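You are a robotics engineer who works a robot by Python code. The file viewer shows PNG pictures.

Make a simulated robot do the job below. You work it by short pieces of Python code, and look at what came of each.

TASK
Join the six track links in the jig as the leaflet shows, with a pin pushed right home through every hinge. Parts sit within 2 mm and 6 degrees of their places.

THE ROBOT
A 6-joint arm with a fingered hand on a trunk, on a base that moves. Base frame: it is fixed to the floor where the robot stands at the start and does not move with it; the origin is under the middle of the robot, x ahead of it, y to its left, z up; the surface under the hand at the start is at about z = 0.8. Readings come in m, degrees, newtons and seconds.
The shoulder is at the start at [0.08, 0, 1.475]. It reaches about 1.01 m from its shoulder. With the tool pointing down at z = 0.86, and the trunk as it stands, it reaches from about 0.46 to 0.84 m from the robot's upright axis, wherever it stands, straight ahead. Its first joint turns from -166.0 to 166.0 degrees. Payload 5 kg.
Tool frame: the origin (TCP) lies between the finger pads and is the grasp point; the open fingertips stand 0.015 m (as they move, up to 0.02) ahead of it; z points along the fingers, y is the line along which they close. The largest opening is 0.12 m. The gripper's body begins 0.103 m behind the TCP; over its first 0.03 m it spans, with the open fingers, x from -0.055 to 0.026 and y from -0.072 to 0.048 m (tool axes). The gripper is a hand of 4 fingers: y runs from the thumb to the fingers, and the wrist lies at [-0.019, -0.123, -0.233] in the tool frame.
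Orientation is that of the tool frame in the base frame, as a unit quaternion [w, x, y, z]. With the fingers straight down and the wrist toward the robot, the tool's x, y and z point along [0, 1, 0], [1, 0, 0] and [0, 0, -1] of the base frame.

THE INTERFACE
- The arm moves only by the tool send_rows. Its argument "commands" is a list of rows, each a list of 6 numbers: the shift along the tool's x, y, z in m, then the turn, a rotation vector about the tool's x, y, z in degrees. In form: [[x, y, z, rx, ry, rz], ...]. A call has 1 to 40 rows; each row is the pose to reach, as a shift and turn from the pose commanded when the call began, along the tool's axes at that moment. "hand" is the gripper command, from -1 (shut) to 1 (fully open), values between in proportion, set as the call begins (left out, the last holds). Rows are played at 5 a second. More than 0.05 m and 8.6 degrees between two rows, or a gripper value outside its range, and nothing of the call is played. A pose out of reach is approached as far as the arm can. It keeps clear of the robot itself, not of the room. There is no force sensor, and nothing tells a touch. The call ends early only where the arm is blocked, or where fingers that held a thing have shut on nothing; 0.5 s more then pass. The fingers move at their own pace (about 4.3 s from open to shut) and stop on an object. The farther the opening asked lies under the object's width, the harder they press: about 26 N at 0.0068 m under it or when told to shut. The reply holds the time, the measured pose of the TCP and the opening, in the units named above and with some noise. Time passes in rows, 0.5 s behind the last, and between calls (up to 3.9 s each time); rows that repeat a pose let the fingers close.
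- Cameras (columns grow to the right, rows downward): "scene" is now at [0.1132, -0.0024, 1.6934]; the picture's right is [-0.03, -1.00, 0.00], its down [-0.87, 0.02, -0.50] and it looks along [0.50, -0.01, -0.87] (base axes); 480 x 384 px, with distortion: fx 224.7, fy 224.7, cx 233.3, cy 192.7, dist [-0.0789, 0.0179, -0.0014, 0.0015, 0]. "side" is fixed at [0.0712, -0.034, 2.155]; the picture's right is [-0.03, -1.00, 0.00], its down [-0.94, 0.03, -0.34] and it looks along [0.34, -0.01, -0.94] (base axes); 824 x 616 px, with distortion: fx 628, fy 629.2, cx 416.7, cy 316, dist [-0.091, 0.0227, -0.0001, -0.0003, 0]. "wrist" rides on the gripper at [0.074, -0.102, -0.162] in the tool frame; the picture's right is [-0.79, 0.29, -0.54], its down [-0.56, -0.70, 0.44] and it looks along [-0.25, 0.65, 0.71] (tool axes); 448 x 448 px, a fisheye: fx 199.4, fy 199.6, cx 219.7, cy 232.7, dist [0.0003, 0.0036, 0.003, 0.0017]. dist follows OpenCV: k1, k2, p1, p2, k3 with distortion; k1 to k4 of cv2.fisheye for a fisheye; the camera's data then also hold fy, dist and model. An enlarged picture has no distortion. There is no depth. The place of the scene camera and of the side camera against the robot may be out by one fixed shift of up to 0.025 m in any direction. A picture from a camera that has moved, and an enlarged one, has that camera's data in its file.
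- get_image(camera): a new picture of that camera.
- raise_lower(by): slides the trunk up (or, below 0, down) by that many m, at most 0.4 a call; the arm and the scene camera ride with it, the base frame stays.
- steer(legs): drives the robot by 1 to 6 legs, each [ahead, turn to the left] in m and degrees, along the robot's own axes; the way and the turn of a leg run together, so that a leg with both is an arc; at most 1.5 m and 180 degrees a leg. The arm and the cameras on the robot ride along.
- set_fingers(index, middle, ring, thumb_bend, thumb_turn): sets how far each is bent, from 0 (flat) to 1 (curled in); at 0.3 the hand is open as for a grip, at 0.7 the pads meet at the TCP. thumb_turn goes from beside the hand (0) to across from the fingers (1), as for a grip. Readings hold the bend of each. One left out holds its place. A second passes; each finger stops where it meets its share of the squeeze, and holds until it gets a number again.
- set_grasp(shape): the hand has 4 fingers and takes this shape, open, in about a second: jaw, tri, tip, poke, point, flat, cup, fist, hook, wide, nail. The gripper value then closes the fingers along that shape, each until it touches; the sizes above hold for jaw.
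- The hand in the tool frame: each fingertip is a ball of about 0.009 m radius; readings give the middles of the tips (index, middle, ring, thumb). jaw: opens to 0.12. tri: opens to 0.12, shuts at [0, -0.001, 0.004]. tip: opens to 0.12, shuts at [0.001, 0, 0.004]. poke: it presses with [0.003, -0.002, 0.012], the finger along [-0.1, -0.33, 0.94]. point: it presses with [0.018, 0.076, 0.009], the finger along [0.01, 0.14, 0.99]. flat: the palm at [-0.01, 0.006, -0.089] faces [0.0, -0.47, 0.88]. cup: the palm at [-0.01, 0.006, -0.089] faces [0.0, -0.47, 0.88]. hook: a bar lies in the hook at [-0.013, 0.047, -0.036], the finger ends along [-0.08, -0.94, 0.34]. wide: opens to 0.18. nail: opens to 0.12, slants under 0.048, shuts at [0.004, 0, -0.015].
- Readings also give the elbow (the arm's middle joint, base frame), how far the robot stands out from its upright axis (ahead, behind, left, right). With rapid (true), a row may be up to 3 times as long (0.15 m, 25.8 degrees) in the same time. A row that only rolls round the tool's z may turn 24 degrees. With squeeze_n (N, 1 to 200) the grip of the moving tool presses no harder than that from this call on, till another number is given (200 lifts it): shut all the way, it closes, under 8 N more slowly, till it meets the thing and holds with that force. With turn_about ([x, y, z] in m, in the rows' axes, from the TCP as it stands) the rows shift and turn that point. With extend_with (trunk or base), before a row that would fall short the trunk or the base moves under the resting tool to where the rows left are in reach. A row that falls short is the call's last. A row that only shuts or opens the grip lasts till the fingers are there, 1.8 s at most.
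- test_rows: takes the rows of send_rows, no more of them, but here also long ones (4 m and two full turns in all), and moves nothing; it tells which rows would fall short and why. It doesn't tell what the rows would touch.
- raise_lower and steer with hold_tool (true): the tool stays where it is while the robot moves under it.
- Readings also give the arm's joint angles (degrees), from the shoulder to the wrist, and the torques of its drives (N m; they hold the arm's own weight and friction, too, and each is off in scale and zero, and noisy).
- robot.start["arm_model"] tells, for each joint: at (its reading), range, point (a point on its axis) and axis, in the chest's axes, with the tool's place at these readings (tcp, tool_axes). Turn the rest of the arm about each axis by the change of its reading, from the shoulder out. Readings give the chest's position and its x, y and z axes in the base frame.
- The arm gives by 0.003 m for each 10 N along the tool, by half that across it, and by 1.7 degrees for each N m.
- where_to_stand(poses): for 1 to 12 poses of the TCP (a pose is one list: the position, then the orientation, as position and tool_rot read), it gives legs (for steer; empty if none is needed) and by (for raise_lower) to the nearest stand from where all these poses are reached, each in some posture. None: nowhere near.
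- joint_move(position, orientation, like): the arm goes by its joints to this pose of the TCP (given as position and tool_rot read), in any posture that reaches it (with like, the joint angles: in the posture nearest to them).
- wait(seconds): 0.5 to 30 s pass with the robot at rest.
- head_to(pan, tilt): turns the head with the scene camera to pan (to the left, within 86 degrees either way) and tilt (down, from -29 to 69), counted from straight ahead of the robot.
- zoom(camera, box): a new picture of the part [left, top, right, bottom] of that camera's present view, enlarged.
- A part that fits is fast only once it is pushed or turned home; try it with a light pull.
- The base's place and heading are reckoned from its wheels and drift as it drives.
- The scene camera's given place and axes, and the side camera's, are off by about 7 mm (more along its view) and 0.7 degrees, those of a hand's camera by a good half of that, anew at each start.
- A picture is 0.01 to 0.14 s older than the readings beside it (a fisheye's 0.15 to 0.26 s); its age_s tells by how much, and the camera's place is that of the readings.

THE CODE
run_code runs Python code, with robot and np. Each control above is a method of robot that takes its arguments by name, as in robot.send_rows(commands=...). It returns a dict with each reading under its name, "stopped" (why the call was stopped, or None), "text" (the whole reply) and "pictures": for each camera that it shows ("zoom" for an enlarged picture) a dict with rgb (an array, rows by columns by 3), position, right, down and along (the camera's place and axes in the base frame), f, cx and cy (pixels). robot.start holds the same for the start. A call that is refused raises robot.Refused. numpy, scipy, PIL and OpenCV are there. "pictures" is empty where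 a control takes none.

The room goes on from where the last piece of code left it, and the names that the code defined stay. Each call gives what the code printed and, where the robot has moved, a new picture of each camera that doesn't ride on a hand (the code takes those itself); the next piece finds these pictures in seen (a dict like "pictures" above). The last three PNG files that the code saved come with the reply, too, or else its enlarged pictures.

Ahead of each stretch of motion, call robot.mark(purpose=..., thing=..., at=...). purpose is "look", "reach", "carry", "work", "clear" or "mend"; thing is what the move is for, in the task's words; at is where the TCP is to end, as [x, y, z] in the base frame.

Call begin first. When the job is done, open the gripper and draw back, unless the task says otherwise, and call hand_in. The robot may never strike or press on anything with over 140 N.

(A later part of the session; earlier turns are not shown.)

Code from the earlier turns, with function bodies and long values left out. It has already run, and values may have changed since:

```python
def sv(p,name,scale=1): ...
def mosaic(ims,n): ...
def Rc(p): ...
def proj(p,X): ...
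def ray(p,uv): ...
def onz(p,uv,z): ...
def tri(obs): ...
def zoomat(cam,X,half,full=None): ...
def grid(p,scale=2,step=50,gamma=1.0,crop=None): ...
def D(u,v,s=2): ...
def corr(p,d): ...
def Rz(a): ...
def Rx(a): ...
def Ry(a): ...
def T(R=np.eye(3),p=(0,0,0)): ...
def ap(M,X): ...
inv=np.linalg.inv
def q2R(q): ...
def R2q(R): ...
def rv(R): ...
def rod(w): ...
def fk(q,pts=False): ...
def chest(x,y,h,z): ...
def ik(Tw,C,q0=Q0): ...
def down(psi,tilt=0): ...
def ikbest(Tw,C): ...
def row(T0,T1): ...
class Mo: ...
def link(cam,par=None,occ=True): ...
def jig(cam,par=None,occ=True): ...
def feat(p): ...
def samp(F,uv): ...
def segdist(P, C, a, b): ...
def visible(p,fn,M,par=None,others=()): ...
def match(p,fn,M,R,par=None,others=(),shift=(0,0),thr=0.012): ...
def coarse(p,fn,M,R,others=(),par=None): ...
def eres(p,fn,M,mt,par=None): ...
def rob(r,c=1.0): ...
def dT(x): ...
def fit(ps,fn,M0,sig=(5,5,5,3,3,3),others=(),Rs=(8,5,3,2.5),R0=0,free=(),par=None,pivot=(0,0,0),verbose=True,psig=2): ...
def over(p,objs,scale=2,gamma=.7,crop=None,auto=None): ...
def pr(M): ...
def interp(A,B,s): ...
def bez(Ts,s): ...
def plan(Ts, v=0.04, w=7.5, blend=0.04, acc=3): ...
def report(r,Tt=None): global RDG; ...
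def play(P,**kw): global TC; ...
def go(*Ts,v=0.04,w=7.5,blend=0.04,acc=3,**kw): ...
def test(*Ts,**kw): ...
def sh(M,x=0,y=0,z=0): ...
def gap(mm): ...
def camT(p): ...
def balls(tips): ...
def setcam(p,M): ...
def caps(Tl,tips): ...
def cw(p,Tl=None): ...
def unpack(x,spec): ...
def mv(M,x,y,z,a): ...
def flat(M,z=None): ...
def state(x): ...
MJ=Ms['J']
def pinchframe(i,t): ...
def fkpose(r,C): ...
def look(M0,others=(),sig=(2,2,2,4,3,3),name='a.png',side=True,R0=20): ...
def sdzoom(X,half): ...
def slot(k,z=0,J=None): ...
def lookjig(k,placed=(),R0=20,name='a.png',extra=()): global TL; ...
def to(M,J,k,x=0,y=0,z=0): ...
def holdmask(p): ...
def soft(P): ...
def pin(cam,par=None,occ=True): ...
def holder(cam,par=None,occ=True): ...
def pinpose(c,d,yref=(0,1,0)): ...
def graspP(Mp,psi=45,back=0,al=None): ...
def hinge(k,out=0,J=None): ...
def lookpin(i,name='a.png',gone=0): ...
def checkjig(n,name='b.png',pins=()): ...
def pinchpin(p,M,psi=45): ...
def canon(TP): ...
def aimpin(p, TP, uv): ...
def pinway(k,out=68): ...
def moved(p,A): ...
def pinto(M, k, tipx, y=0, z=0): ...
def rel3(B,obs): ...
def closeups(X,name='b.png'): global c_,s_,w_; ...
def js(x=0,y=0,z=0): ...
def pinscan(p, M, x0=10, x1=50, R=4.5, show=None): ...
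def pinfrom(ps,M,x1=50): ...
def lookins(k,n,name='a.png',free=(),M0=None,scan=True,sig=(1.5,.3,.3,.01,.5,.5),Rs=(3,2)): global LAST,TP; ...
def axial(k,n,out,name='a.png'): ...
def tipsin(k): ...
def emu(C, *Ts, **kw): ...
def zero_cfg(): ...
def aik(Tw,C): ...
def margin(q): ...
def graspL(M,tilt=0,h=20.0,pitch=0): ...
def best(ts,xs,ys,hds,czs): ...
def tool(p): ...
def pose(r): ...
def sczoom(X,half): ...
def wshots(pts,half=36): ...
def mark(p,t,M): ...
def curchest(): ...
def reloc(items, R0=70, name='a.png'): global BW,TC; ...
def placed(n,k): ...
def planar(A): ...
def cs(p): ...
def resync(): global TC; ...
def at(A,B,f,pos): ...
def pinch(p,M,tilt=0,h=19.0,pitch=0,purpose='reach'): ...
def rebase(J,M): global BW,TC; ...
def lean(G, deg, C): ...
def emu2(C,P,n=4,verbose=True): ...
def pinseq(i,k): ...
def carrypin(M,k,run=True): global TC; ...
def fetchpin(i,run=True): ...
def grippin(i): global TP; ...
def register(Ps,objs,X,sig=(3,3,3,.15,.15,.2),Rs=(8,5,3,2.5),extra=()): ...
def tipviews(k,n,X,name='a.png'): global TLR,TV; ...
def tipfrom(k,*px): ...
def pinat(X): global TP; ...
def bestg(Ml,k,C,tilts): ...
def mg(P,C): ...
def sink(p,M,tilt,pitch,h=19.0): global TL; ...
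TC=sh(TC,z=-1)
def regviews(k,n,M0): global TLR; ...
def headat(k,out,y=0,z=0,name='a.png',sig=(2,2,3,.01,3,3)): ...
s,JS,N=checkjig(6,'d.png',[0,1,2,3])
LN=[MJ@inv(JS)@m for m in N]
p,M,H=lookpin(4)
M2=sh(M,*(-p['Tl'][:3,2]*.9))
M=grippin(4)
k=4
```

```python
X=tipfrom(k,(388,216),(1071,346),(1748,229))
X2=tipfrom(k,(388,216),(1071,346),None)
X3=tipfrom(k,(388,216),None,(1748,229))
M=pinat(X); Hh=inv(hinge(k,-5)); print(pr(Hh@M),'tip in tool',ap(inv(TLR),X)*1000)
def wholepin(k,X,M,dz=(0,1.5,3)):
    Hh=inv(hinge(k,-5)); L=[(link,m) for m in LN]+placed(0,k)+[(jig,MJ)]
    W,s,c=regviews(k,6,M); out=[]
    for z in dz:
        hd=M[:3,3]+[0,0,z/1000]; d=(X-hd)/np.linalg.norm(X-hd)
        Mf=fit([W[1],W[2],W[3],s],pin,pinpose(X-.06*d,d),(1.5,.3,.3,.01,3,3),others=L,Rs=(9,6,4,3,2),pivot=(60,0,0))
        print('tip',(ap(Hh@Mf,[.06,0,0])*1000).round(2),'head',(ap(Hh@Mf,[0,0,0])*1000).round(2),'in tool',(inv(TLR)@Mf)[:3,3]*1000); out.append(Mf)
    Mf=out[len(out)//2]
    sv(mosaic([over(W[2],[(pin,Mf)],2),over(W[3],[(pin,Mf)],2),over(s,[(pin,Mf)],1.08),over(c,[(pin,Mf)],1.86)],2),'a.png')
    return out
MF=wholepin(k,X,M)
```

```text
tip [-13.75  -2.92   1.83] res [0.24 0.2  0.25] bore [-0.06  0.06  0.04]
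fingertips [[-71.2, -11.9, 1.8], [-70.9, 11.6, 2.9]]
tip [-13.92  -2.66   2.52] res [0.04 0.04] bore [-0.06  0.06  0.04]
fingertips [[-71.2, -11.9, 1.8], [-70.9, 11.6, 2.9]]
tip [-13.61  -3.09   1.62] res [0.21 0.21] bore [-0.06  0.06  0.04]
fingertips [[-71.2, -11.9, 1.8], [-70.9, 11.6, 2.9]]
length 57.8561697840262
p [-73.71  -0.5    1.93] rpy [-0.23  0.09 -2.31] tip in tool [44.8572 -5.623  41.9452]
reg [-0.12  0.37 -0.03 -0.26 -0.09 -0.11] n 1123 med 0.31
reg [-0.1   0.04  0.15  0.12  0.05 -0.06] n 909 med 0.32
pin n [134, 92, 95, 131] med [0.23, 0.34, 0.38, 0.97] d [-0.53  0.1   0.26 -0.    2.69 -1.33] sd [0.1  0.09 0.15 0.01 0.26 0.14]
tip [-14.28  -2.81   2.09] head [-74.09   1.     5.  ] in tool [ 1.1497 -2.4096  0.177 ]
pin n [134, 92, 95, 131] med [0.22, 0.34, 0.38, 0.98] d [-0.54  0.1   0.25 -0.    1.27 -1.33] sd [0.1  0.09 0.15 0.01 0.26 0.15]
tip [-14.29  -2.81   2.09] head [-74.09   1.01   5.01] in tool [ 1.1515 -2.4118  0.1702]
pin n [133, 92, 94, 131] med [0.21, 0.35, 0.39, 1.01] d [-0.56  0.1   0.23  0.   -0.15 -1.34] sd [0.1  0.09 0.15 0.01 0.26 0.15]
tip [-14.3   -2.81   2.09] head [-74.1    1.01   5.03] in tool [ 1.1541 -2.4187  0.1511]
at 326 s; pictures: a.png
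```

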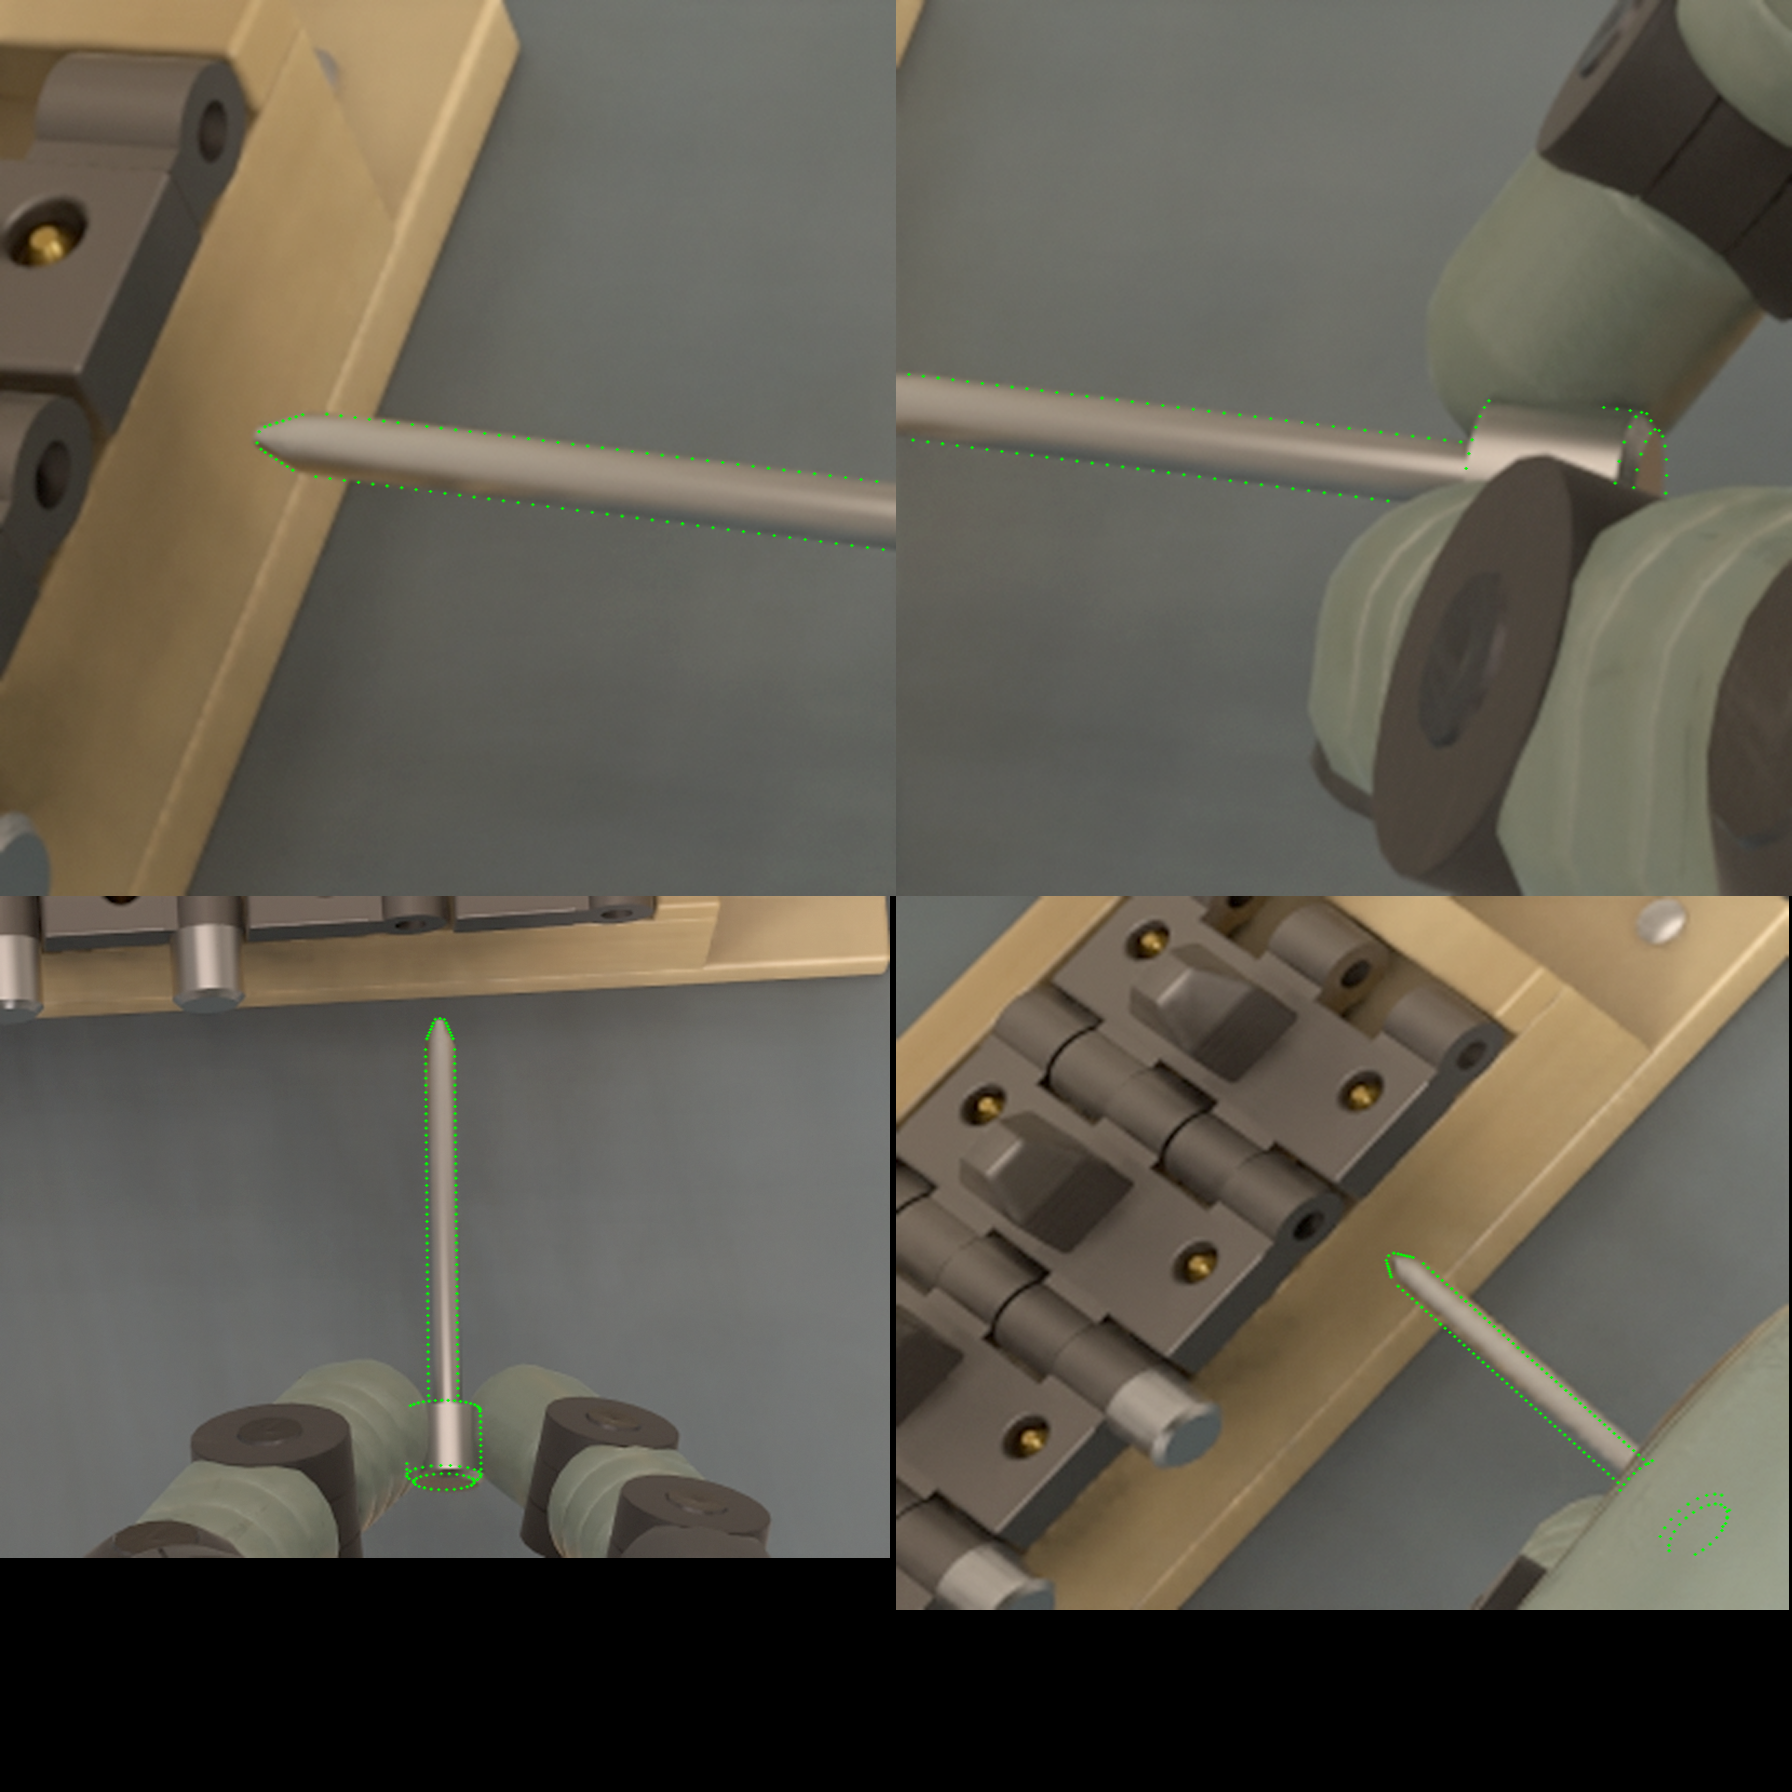

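```python
def pinest(k,tp,hd):
    Hk=hinge(k,-5); tp=ap(Hk,np.array(tp)/1000); hd=ap(Hk,np.array(hd)/1000); d=(tp-hd)/np.linalg.norm(tp-hd); return pinpose(tp-.06*d,d)
Me=pinest(k,(-13.9,-2.85,2.0),(-73.8,.2,3.2))
G=pinto(Me,k,-1.9,.06,0)
print(robot.test_rows(commands=[row(TC,sh(G,*(MJ[:3,:3]@[d,0,0]))) for d in (0,20,40,60)])['text'].split('\n')[0])
mark('carry','pin',G)
r=play([interp(TC,G,a) for a in (.35,.7,.93,.99,1)]); print(r['fingertips'],r['joint torques'])
tipviews(k,6,ap(hinge(k,-5),[-.002,0,0]))
```

```text
every row is in reach
t 326.9 pos [ 0.3885 -0.1165  0.8396] gap 0.0053 q [-76.1, -0.1, 0.0, 103.1, -49.9, -84.5, 125.1]
  err mm [-0.3  0.8  1.2] deg [-0.34  0.19 -0.09] chest z 1.3698
[[0.0024, 0.0101, 0.0054], [-0.0098, -0.0031, -0.0689], [-0.0331, -0.0049, -0.0775], [0.0012, -0.0133, 0.0031]] [-0.36, 11.94, 1.41, 10.0, -1.6, 0.46, -0.04]
reg [-0.31  0.43  0.31 -0.08  0.07 -0.03] n 1111 med 0.31
reg [-0.19  0.    0.26  0.19  0.07 -0.01] n 1068 med 0.31
at 327 s; pictures: scene, side, a.png
```

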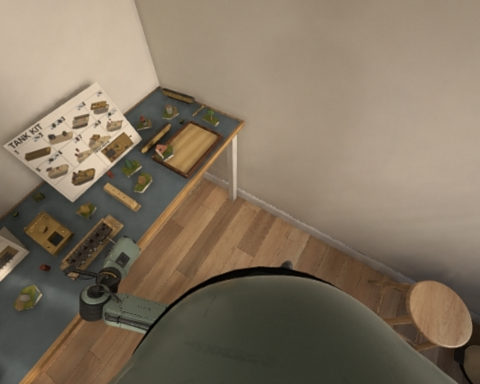

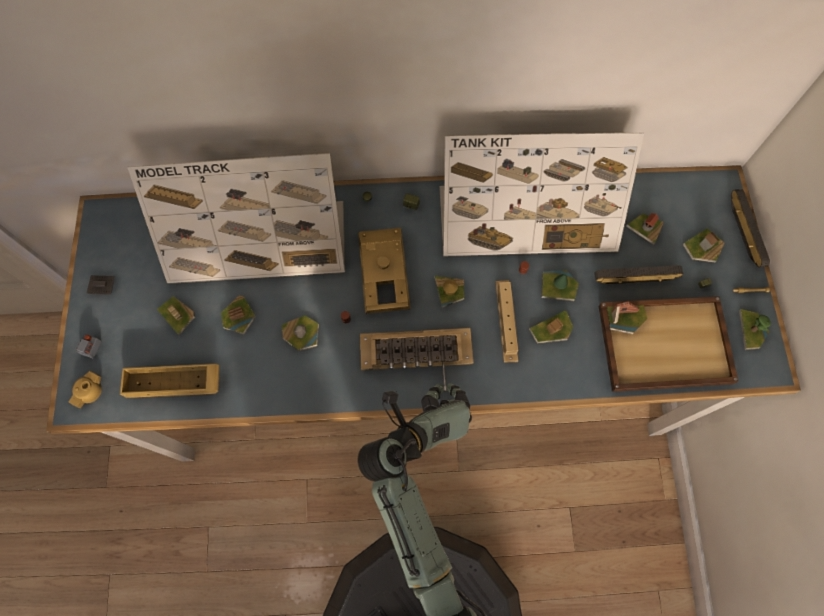

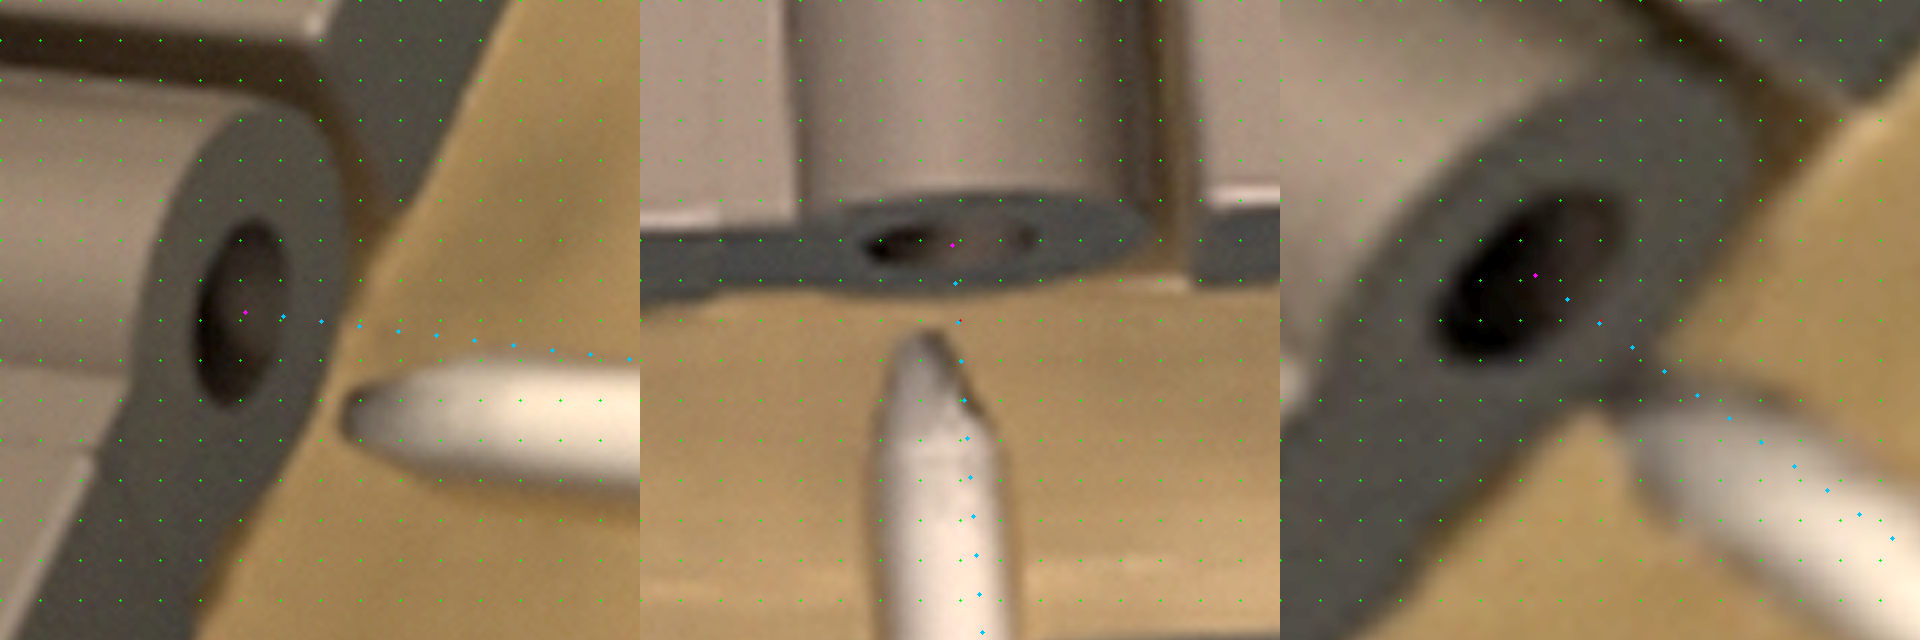

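```python
X=tipfrom(k,(339,417),(926,327),(1598,388))
X2=tipfrom(k,(339,417),(926,327),None)
X3=tipfrom(k,(339,417),None,(1598,388))
M=pinat(X); print(pr(Hh@M),'tip in tool',ap(inv(TLR),X)*1000)
MF=wholepin(k,X,M,dz=(1,))
```

```text
tip [-1.6   0.92 -2.57] res [0.39 0.27 0.32] bore [-0.06  0.06  0.04]
fingertips [[-59.4, -11.4, -2.5], [-60.2, 12.1, -1.4]]
tip [-1.33  0.55 -3.48] res [0.18 0.18] bore [-0.06  0.06  0.04]
fingertips [[-59.4, -11.4, -2.5], [-60.2, 12.1, -1.4]]
tip [-2.02  1.17 -2.07] res [0.28 0.28] bore [-0.06  0.06  0.04]
fingertips [[-59.4, -11.4, -2.5], [-60.2, 12.1, -1.4]]
length 58.70701793304663
p [-61.59  -0.11  -2.33] rpy [-0.35  0.23  0.98] tip in tool [44.8707 -6.2846 43.141 ]
reg [-0.29  0.42  0.29 -0.1   0.07 -0.04] n 1117 med 0.32
reg [-0.07  0.04  0.12  0.12  0.06 -0.06] n 906 med 0.31
pin n [121, 77, 82, 102] med [0.34, 0.28, 0.29, 0.56] d [-0.72 -0.16 -0.16  0.   -0.31 -0.49] sd [0.1  0.07 0.15 0.01 0.26 0.13]
tip [-2.32  0.74 -2.72] head [-62.31   0.23  -1.8 ] in tool [ 0.0286 -1.2745  2.4753]
at 327 s; pictures: a.png
```

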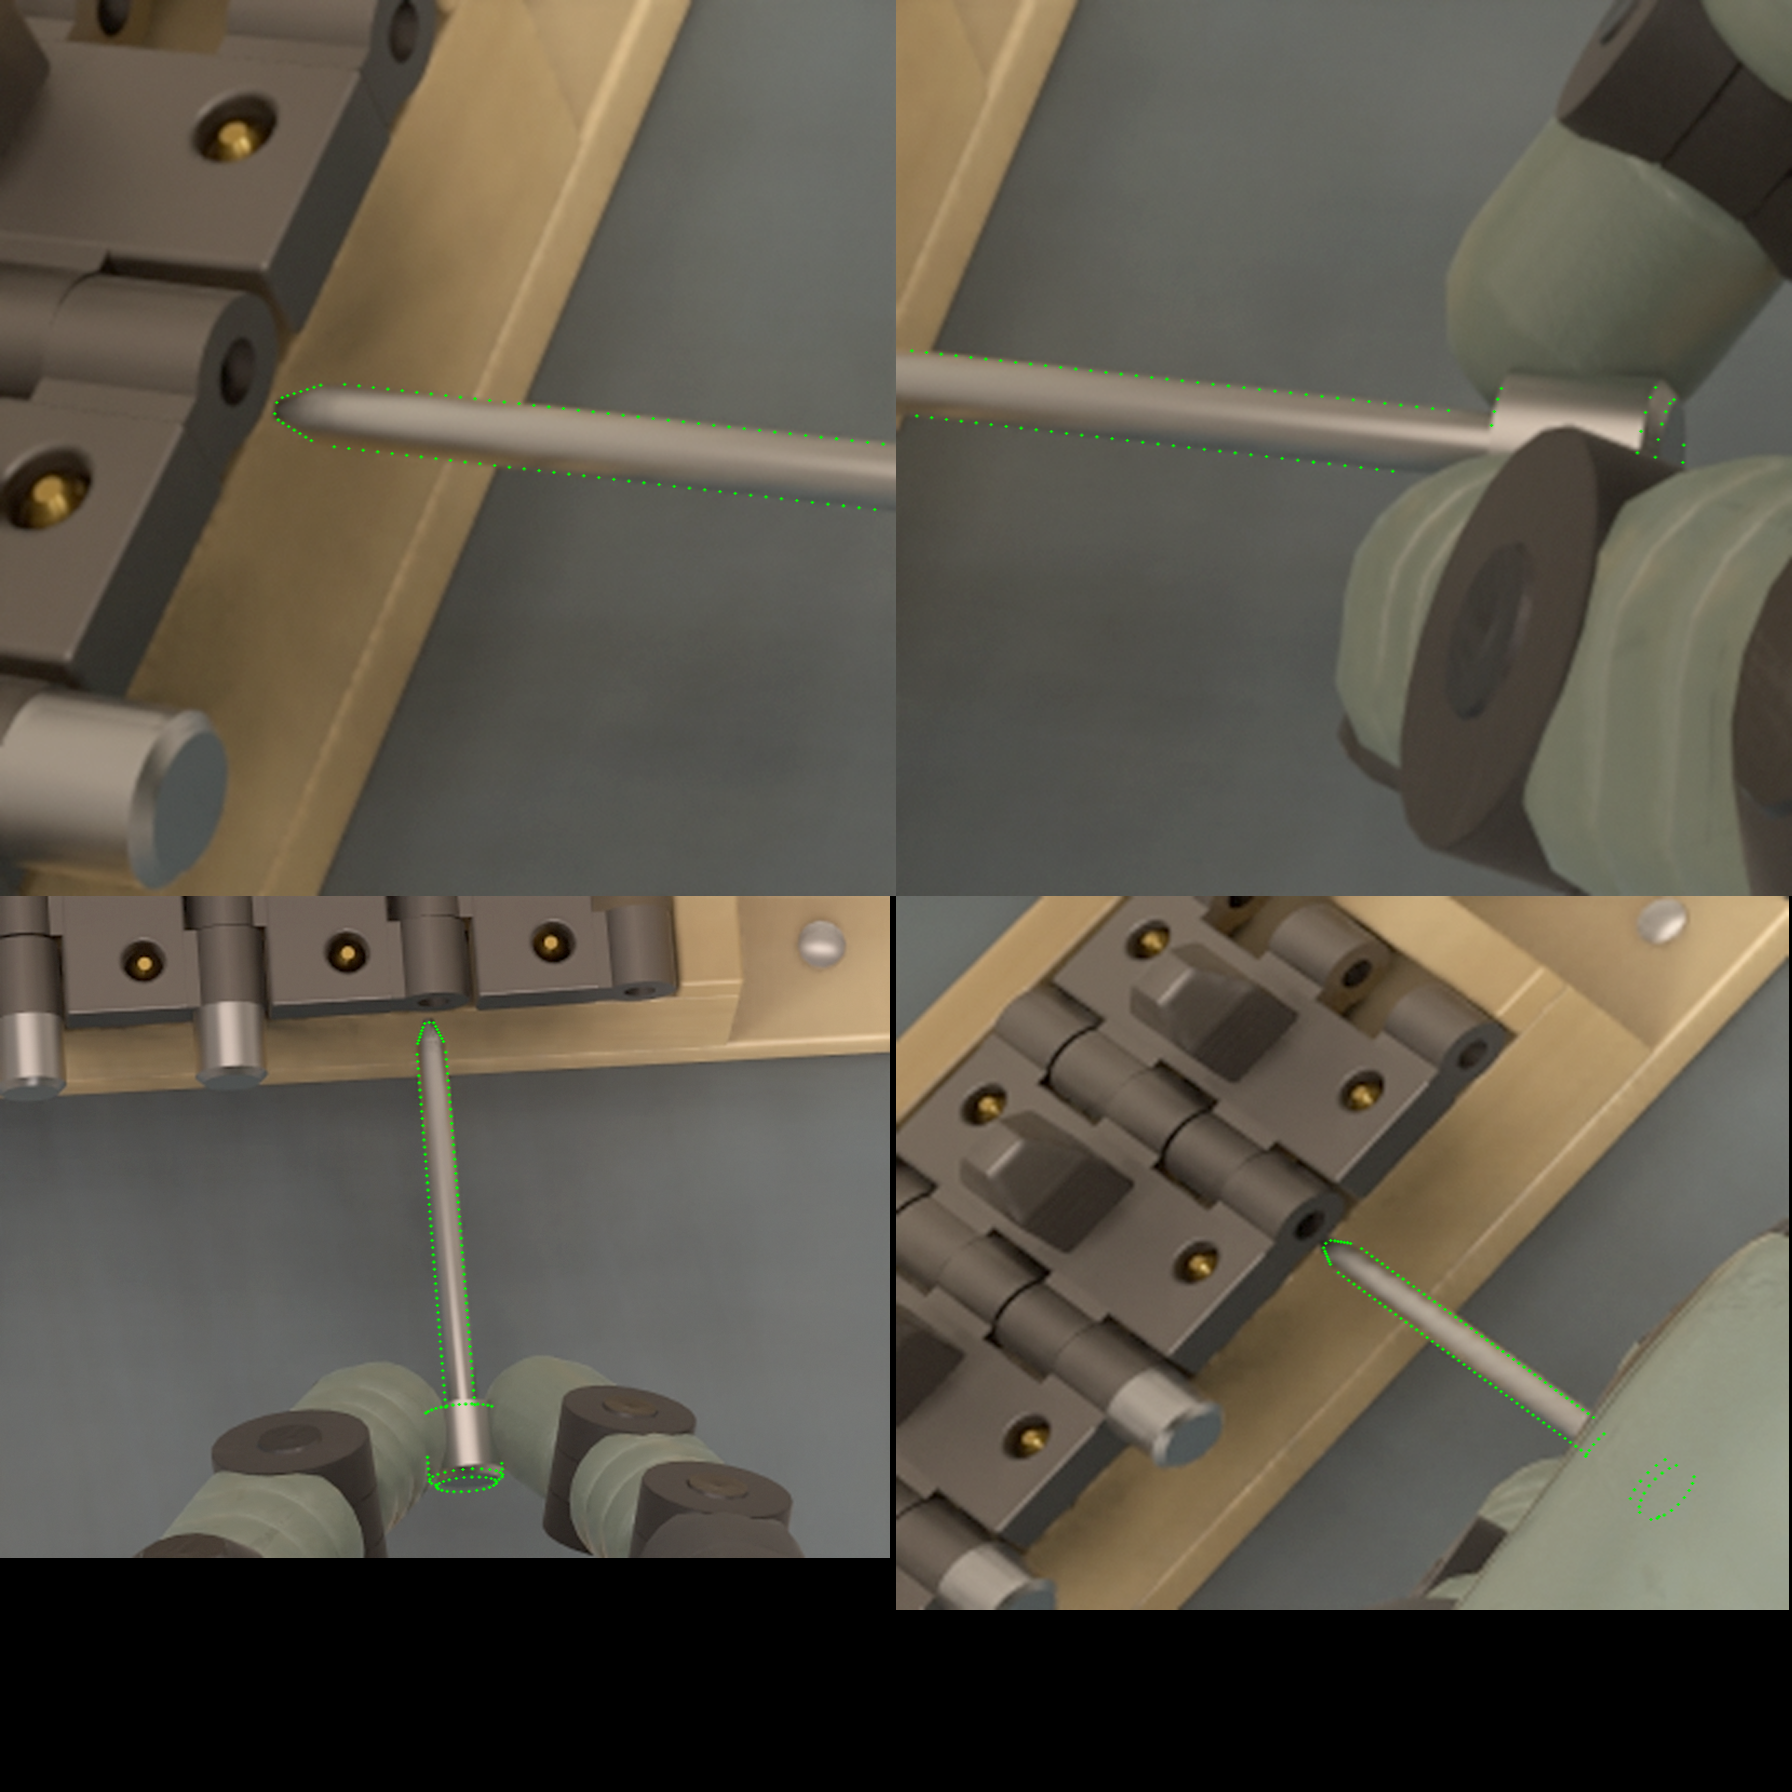

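```python
mark('carry','pin',js(.3,-.8,2.6))
r=play([js(.1,-.5,1.7),js(.28,-.78,2.55),js(.3,-.8,2.6)]); print(r['fingertips'],r['joint torques'])
tipviews(k,6,ap(hinge(k,-5),[-.002,0,0]))
```

```text
t 327.7 pos [ 0.3885 -0.1178  0.8427] gap 0.0053 q [-76.1, 0.0, 0.0, 103.6, -49.8, -84.8, 124.8]
  err mm [-0.6  0.3  1.7] deg [-0.23  0.19 -0.05] chest z 1.3698
[[0.0024, 0.0101, 0.0054], [-0.0098, -0.0031, -0.0689], [-0.0331, -0.0049, -0.0775], [0.0012, -0.0133, 0.0031]] [-0.45, 12.0, 0.65, 10.08, -1.6, 0.43, -0.04]
reg [-0.06  0.26  0.   -0.17  0.02 -0.02] n 1108 med 0.32
reg [-0.21  0.    0.27  0.2   0.06 -0.  ] n 1056 med 0.3
at 328 s; pictures: scene, side, a.png
```

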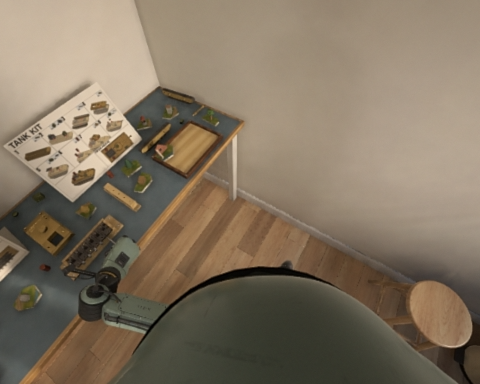

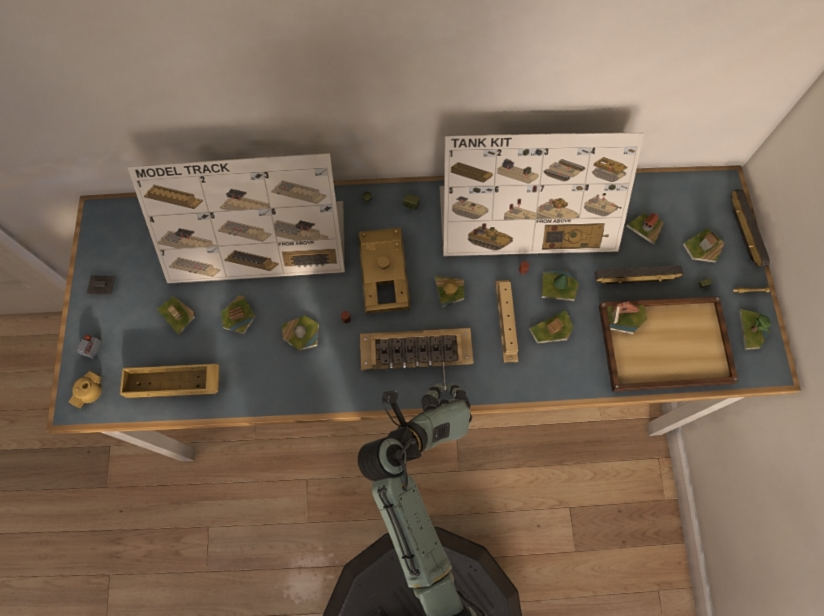

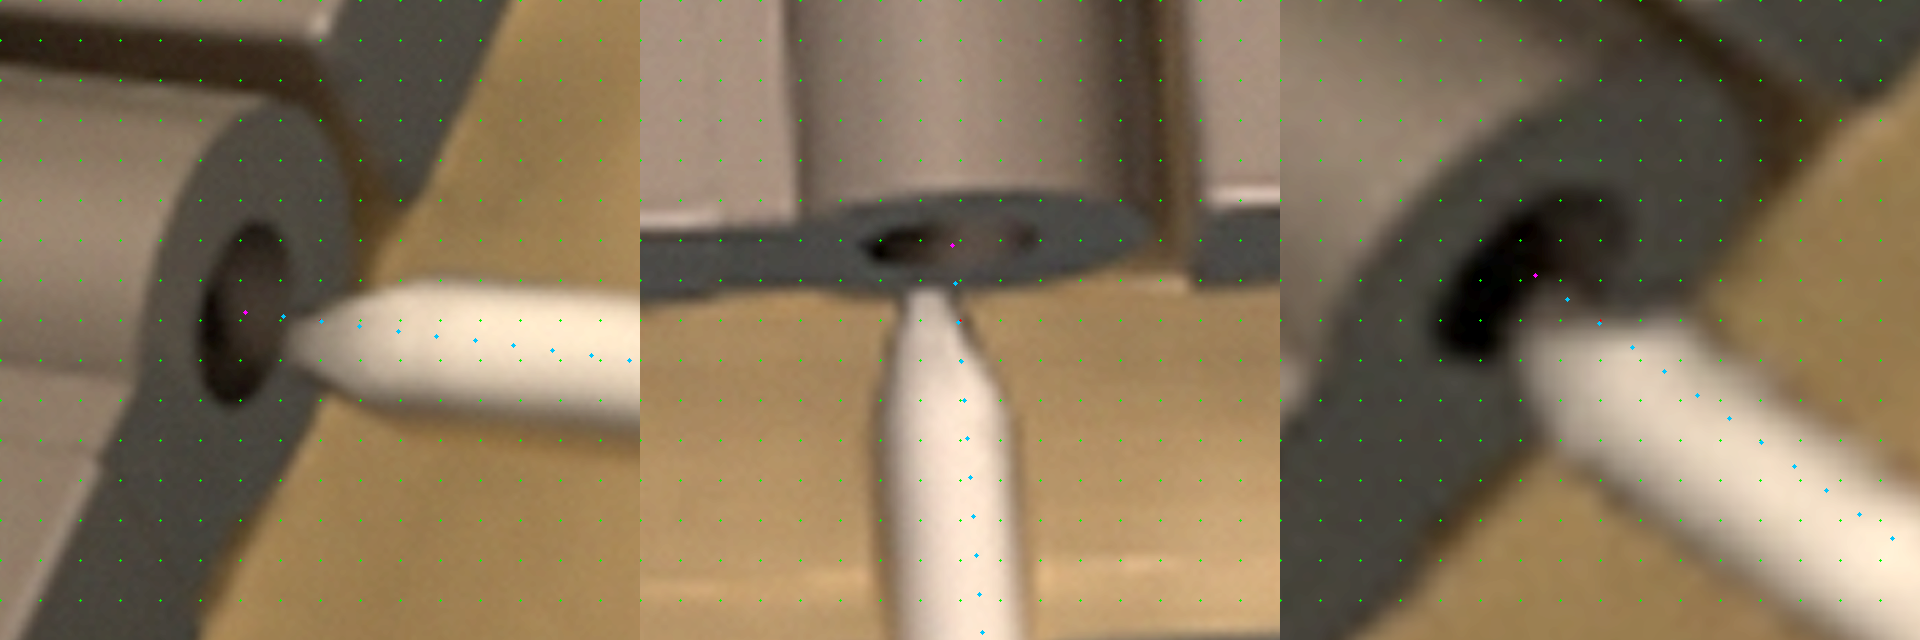

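```python
X=tipfrom(k,(275,338),(927,281),(1518,305))
t=ap(Hh,X)*1000; dy=-(t[1]-.06)*.8; dz=-t[2]*.8; print(dy,dz); assert abs(dy)<1.2 and abs(dz)<1.2
mark('work','pin',js(5.5,dy,dz))
r=play([js(.5,dy,dz),js(2,dy,dz),js(3.8,dy,dz),js(5.3,dy,dz),js(5.5,dy,dz)]); print(r['fingertips'],r['joint torques'])
Mf=headat(k,50.7,-.8,.8,sig=(2,.4,.4,.01,3,3))
```

```text
tip [-1.05  0.76  0.51] res [0.32 0.05 0.36] bore [-0.06  0.06  0.04]
fingertips [[-58.8, -11.7, 0.1], [-59.6, 11.8, 1.2]]
-0.5601846548044224 -0.41151122134763796
t 328.9 pos [ 0.3942 -0.118   0.8419] gap 0.0072 q [-75.7, 0.6, 0.0, 102.8, -49.8, -84.4, 124.7]
  err mm [-0.4  0.6  1.3] deg [-0.34  0.19 -0.09] chest z 1.3698
[[0.0037, 0.0086, 0.0048], [-0.0098, -0.0031, -0.0689], [-0.0331, -0.0049, -0.0775], [-0.0002, -0.0135, 0.0031]] [-0.73, 12.14, 1.11, 9.86, -1.67, 0.44, 0.1]
reg [-0.24  0.43  0.18 -0.2  -0.   -0.02] n 1085 med 0.31
reg [ 0.28  0.14 -0.35  0.23  0.03 -0.01] n 899 med 0.36
pin n [108, 62, 86, 117] med [0.39, 0.63, 0.41, 0.52] d [-1.44  0.66  0.2  -0.    1.07 -0.01] sd [0.13 0.1  0.21 0.01 0.38 0.18]
tip [2.85 0.69 0.27] head face [-52.12  -0.08   1.96] in tool [ 0.6929 -2.0877  0.7924]
fingertips [[-53.0, -11.2, 1.1], [-55.5, 11.2, -0.2]]
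at 329 s; pictures: scene, side, a.png
```

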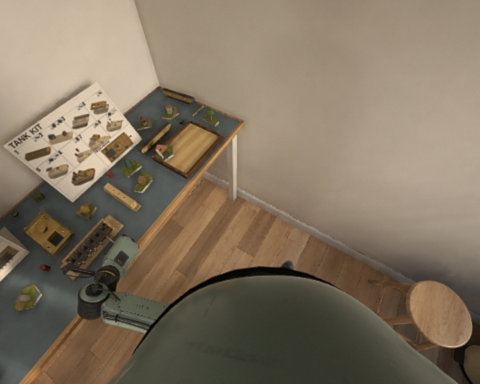

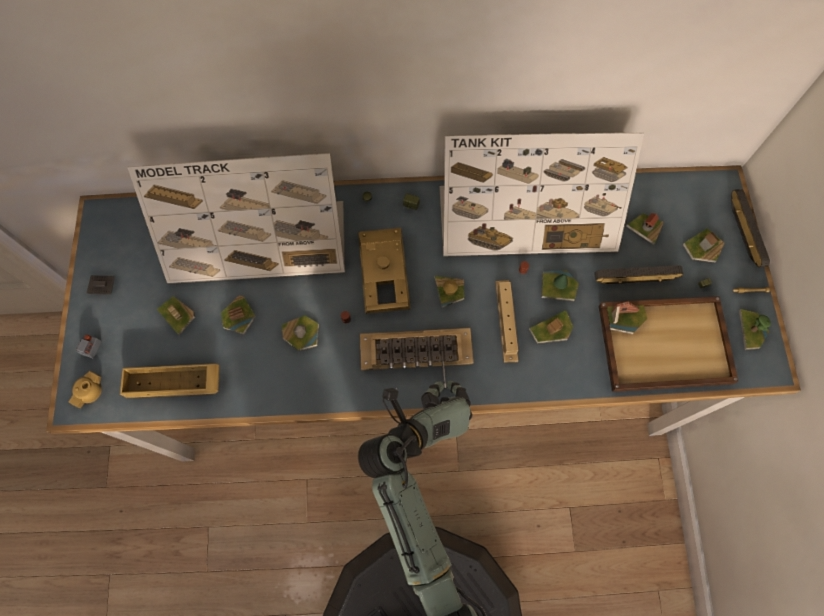

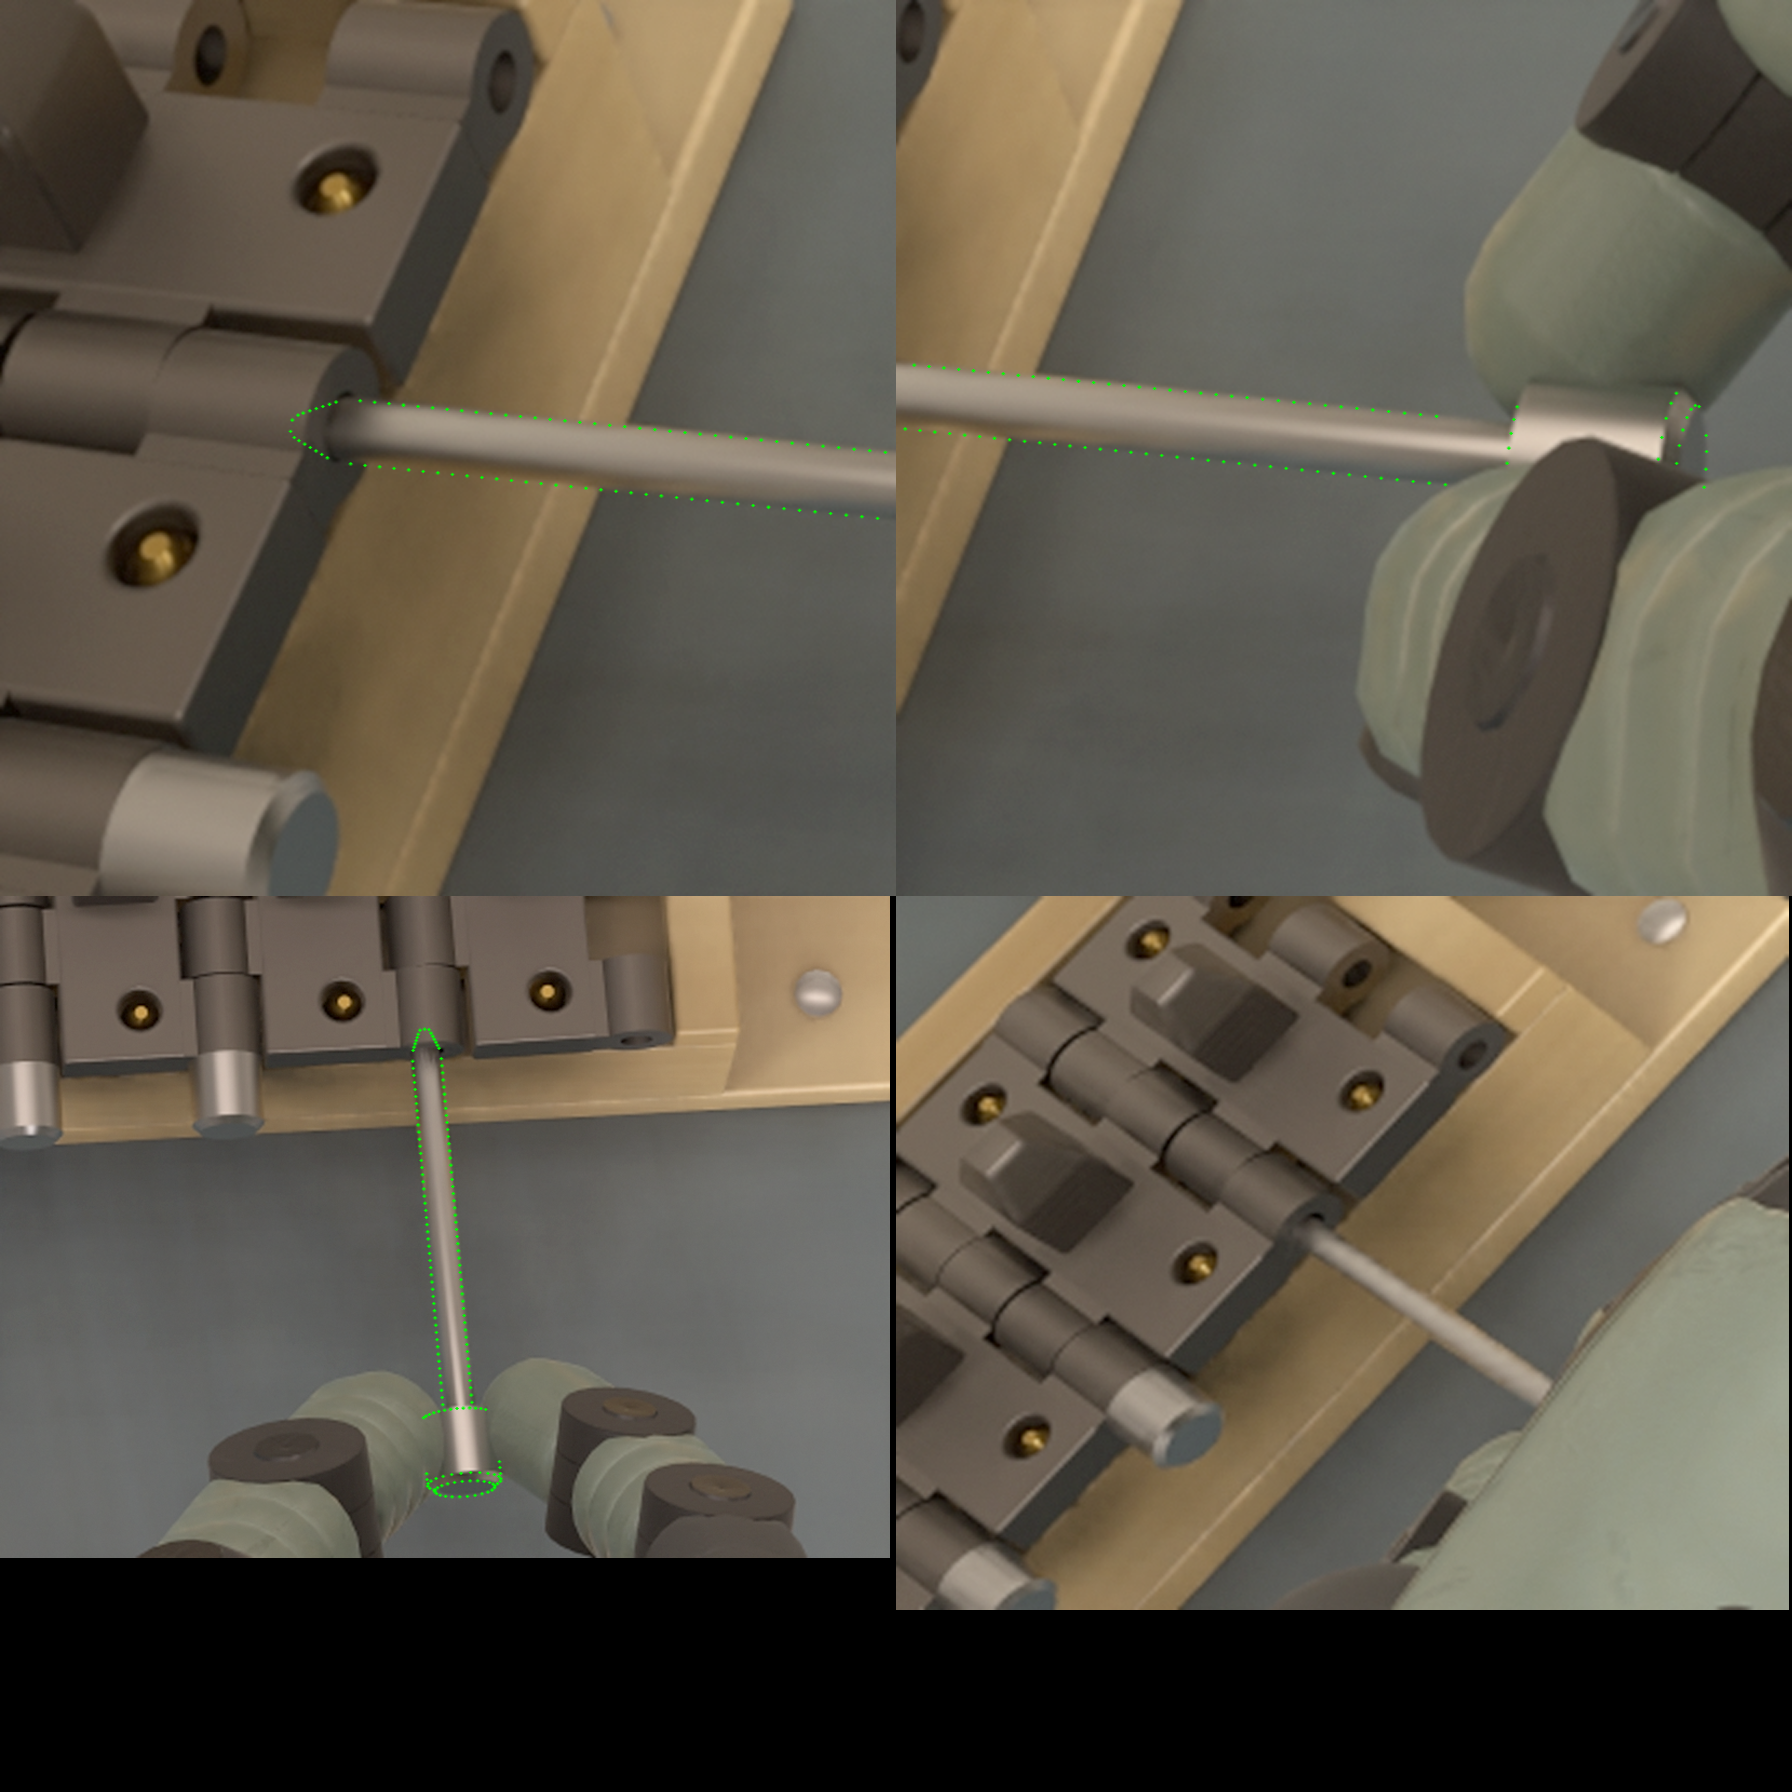

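```python
Me=pinest(k,(2.9,1.3,.2),(-52.1,-.5,1.0))
G0=pinto(Me,k,3.7,.06,0)
Ps=[interp(TC,G0,.6),G0]+[pinto(Me,k,x,.06,0) for x in (5.2,7.2,9.5,12,14,14.8,15)]
mark('work','pin',Ps[-1])
r=play(Ps); print(r['fingertips'],r['joint torques'])
Mf=headat(k,40.3,0,0,sig=(2,.3,.3,.01,2,2))
```

```text
t 330.9 pos [ 0.407 -0.118  0.841] gap 0.0074 q [-75.7, 2.9, 0.0, 99.7, -50.6, -84.7, 127.1]
  err mm [ 0.4 -0.3  1.5] deg [-0.08  0.16  0.05] chest z 1.3698
[[0.0037, 0.0086, 0.0048], [-0.0098, -0.0031, -0.0689], [-0.0331, -0.0049, -0.0775], [-0.0002, -0.0135, 0.0031]] [-0.77, 12.43, 0.81, 10.04, -1.56, 0.56, 0.06]
reg [-0.69  0.72  0.93 -0.22  0.26 -0.02] n 1069 med 0.45
reg [-1.23 -0.21  1.73  0.71  0.24  0.31] n 894 med 0.5
pin n [75, 60, 63, 80] med [0.59, 0.52, 0.46, 0.63] d [ 0.11  0.18  0.08 -0.    1.73 -0.07] sd [0.21 0.11 0.21 0.01 0.51 0.27]
tip [14.8   0.28 -0.23] head face [-40.17   0.24   1.4 ] in tool [-0.7488 -1.7488  0.6413]
fingertips [[-40.2, -10.7, 1.4], [-41.9, 11.7, 0.2]]
at 331 s; pictures: scene, side, a.png
```

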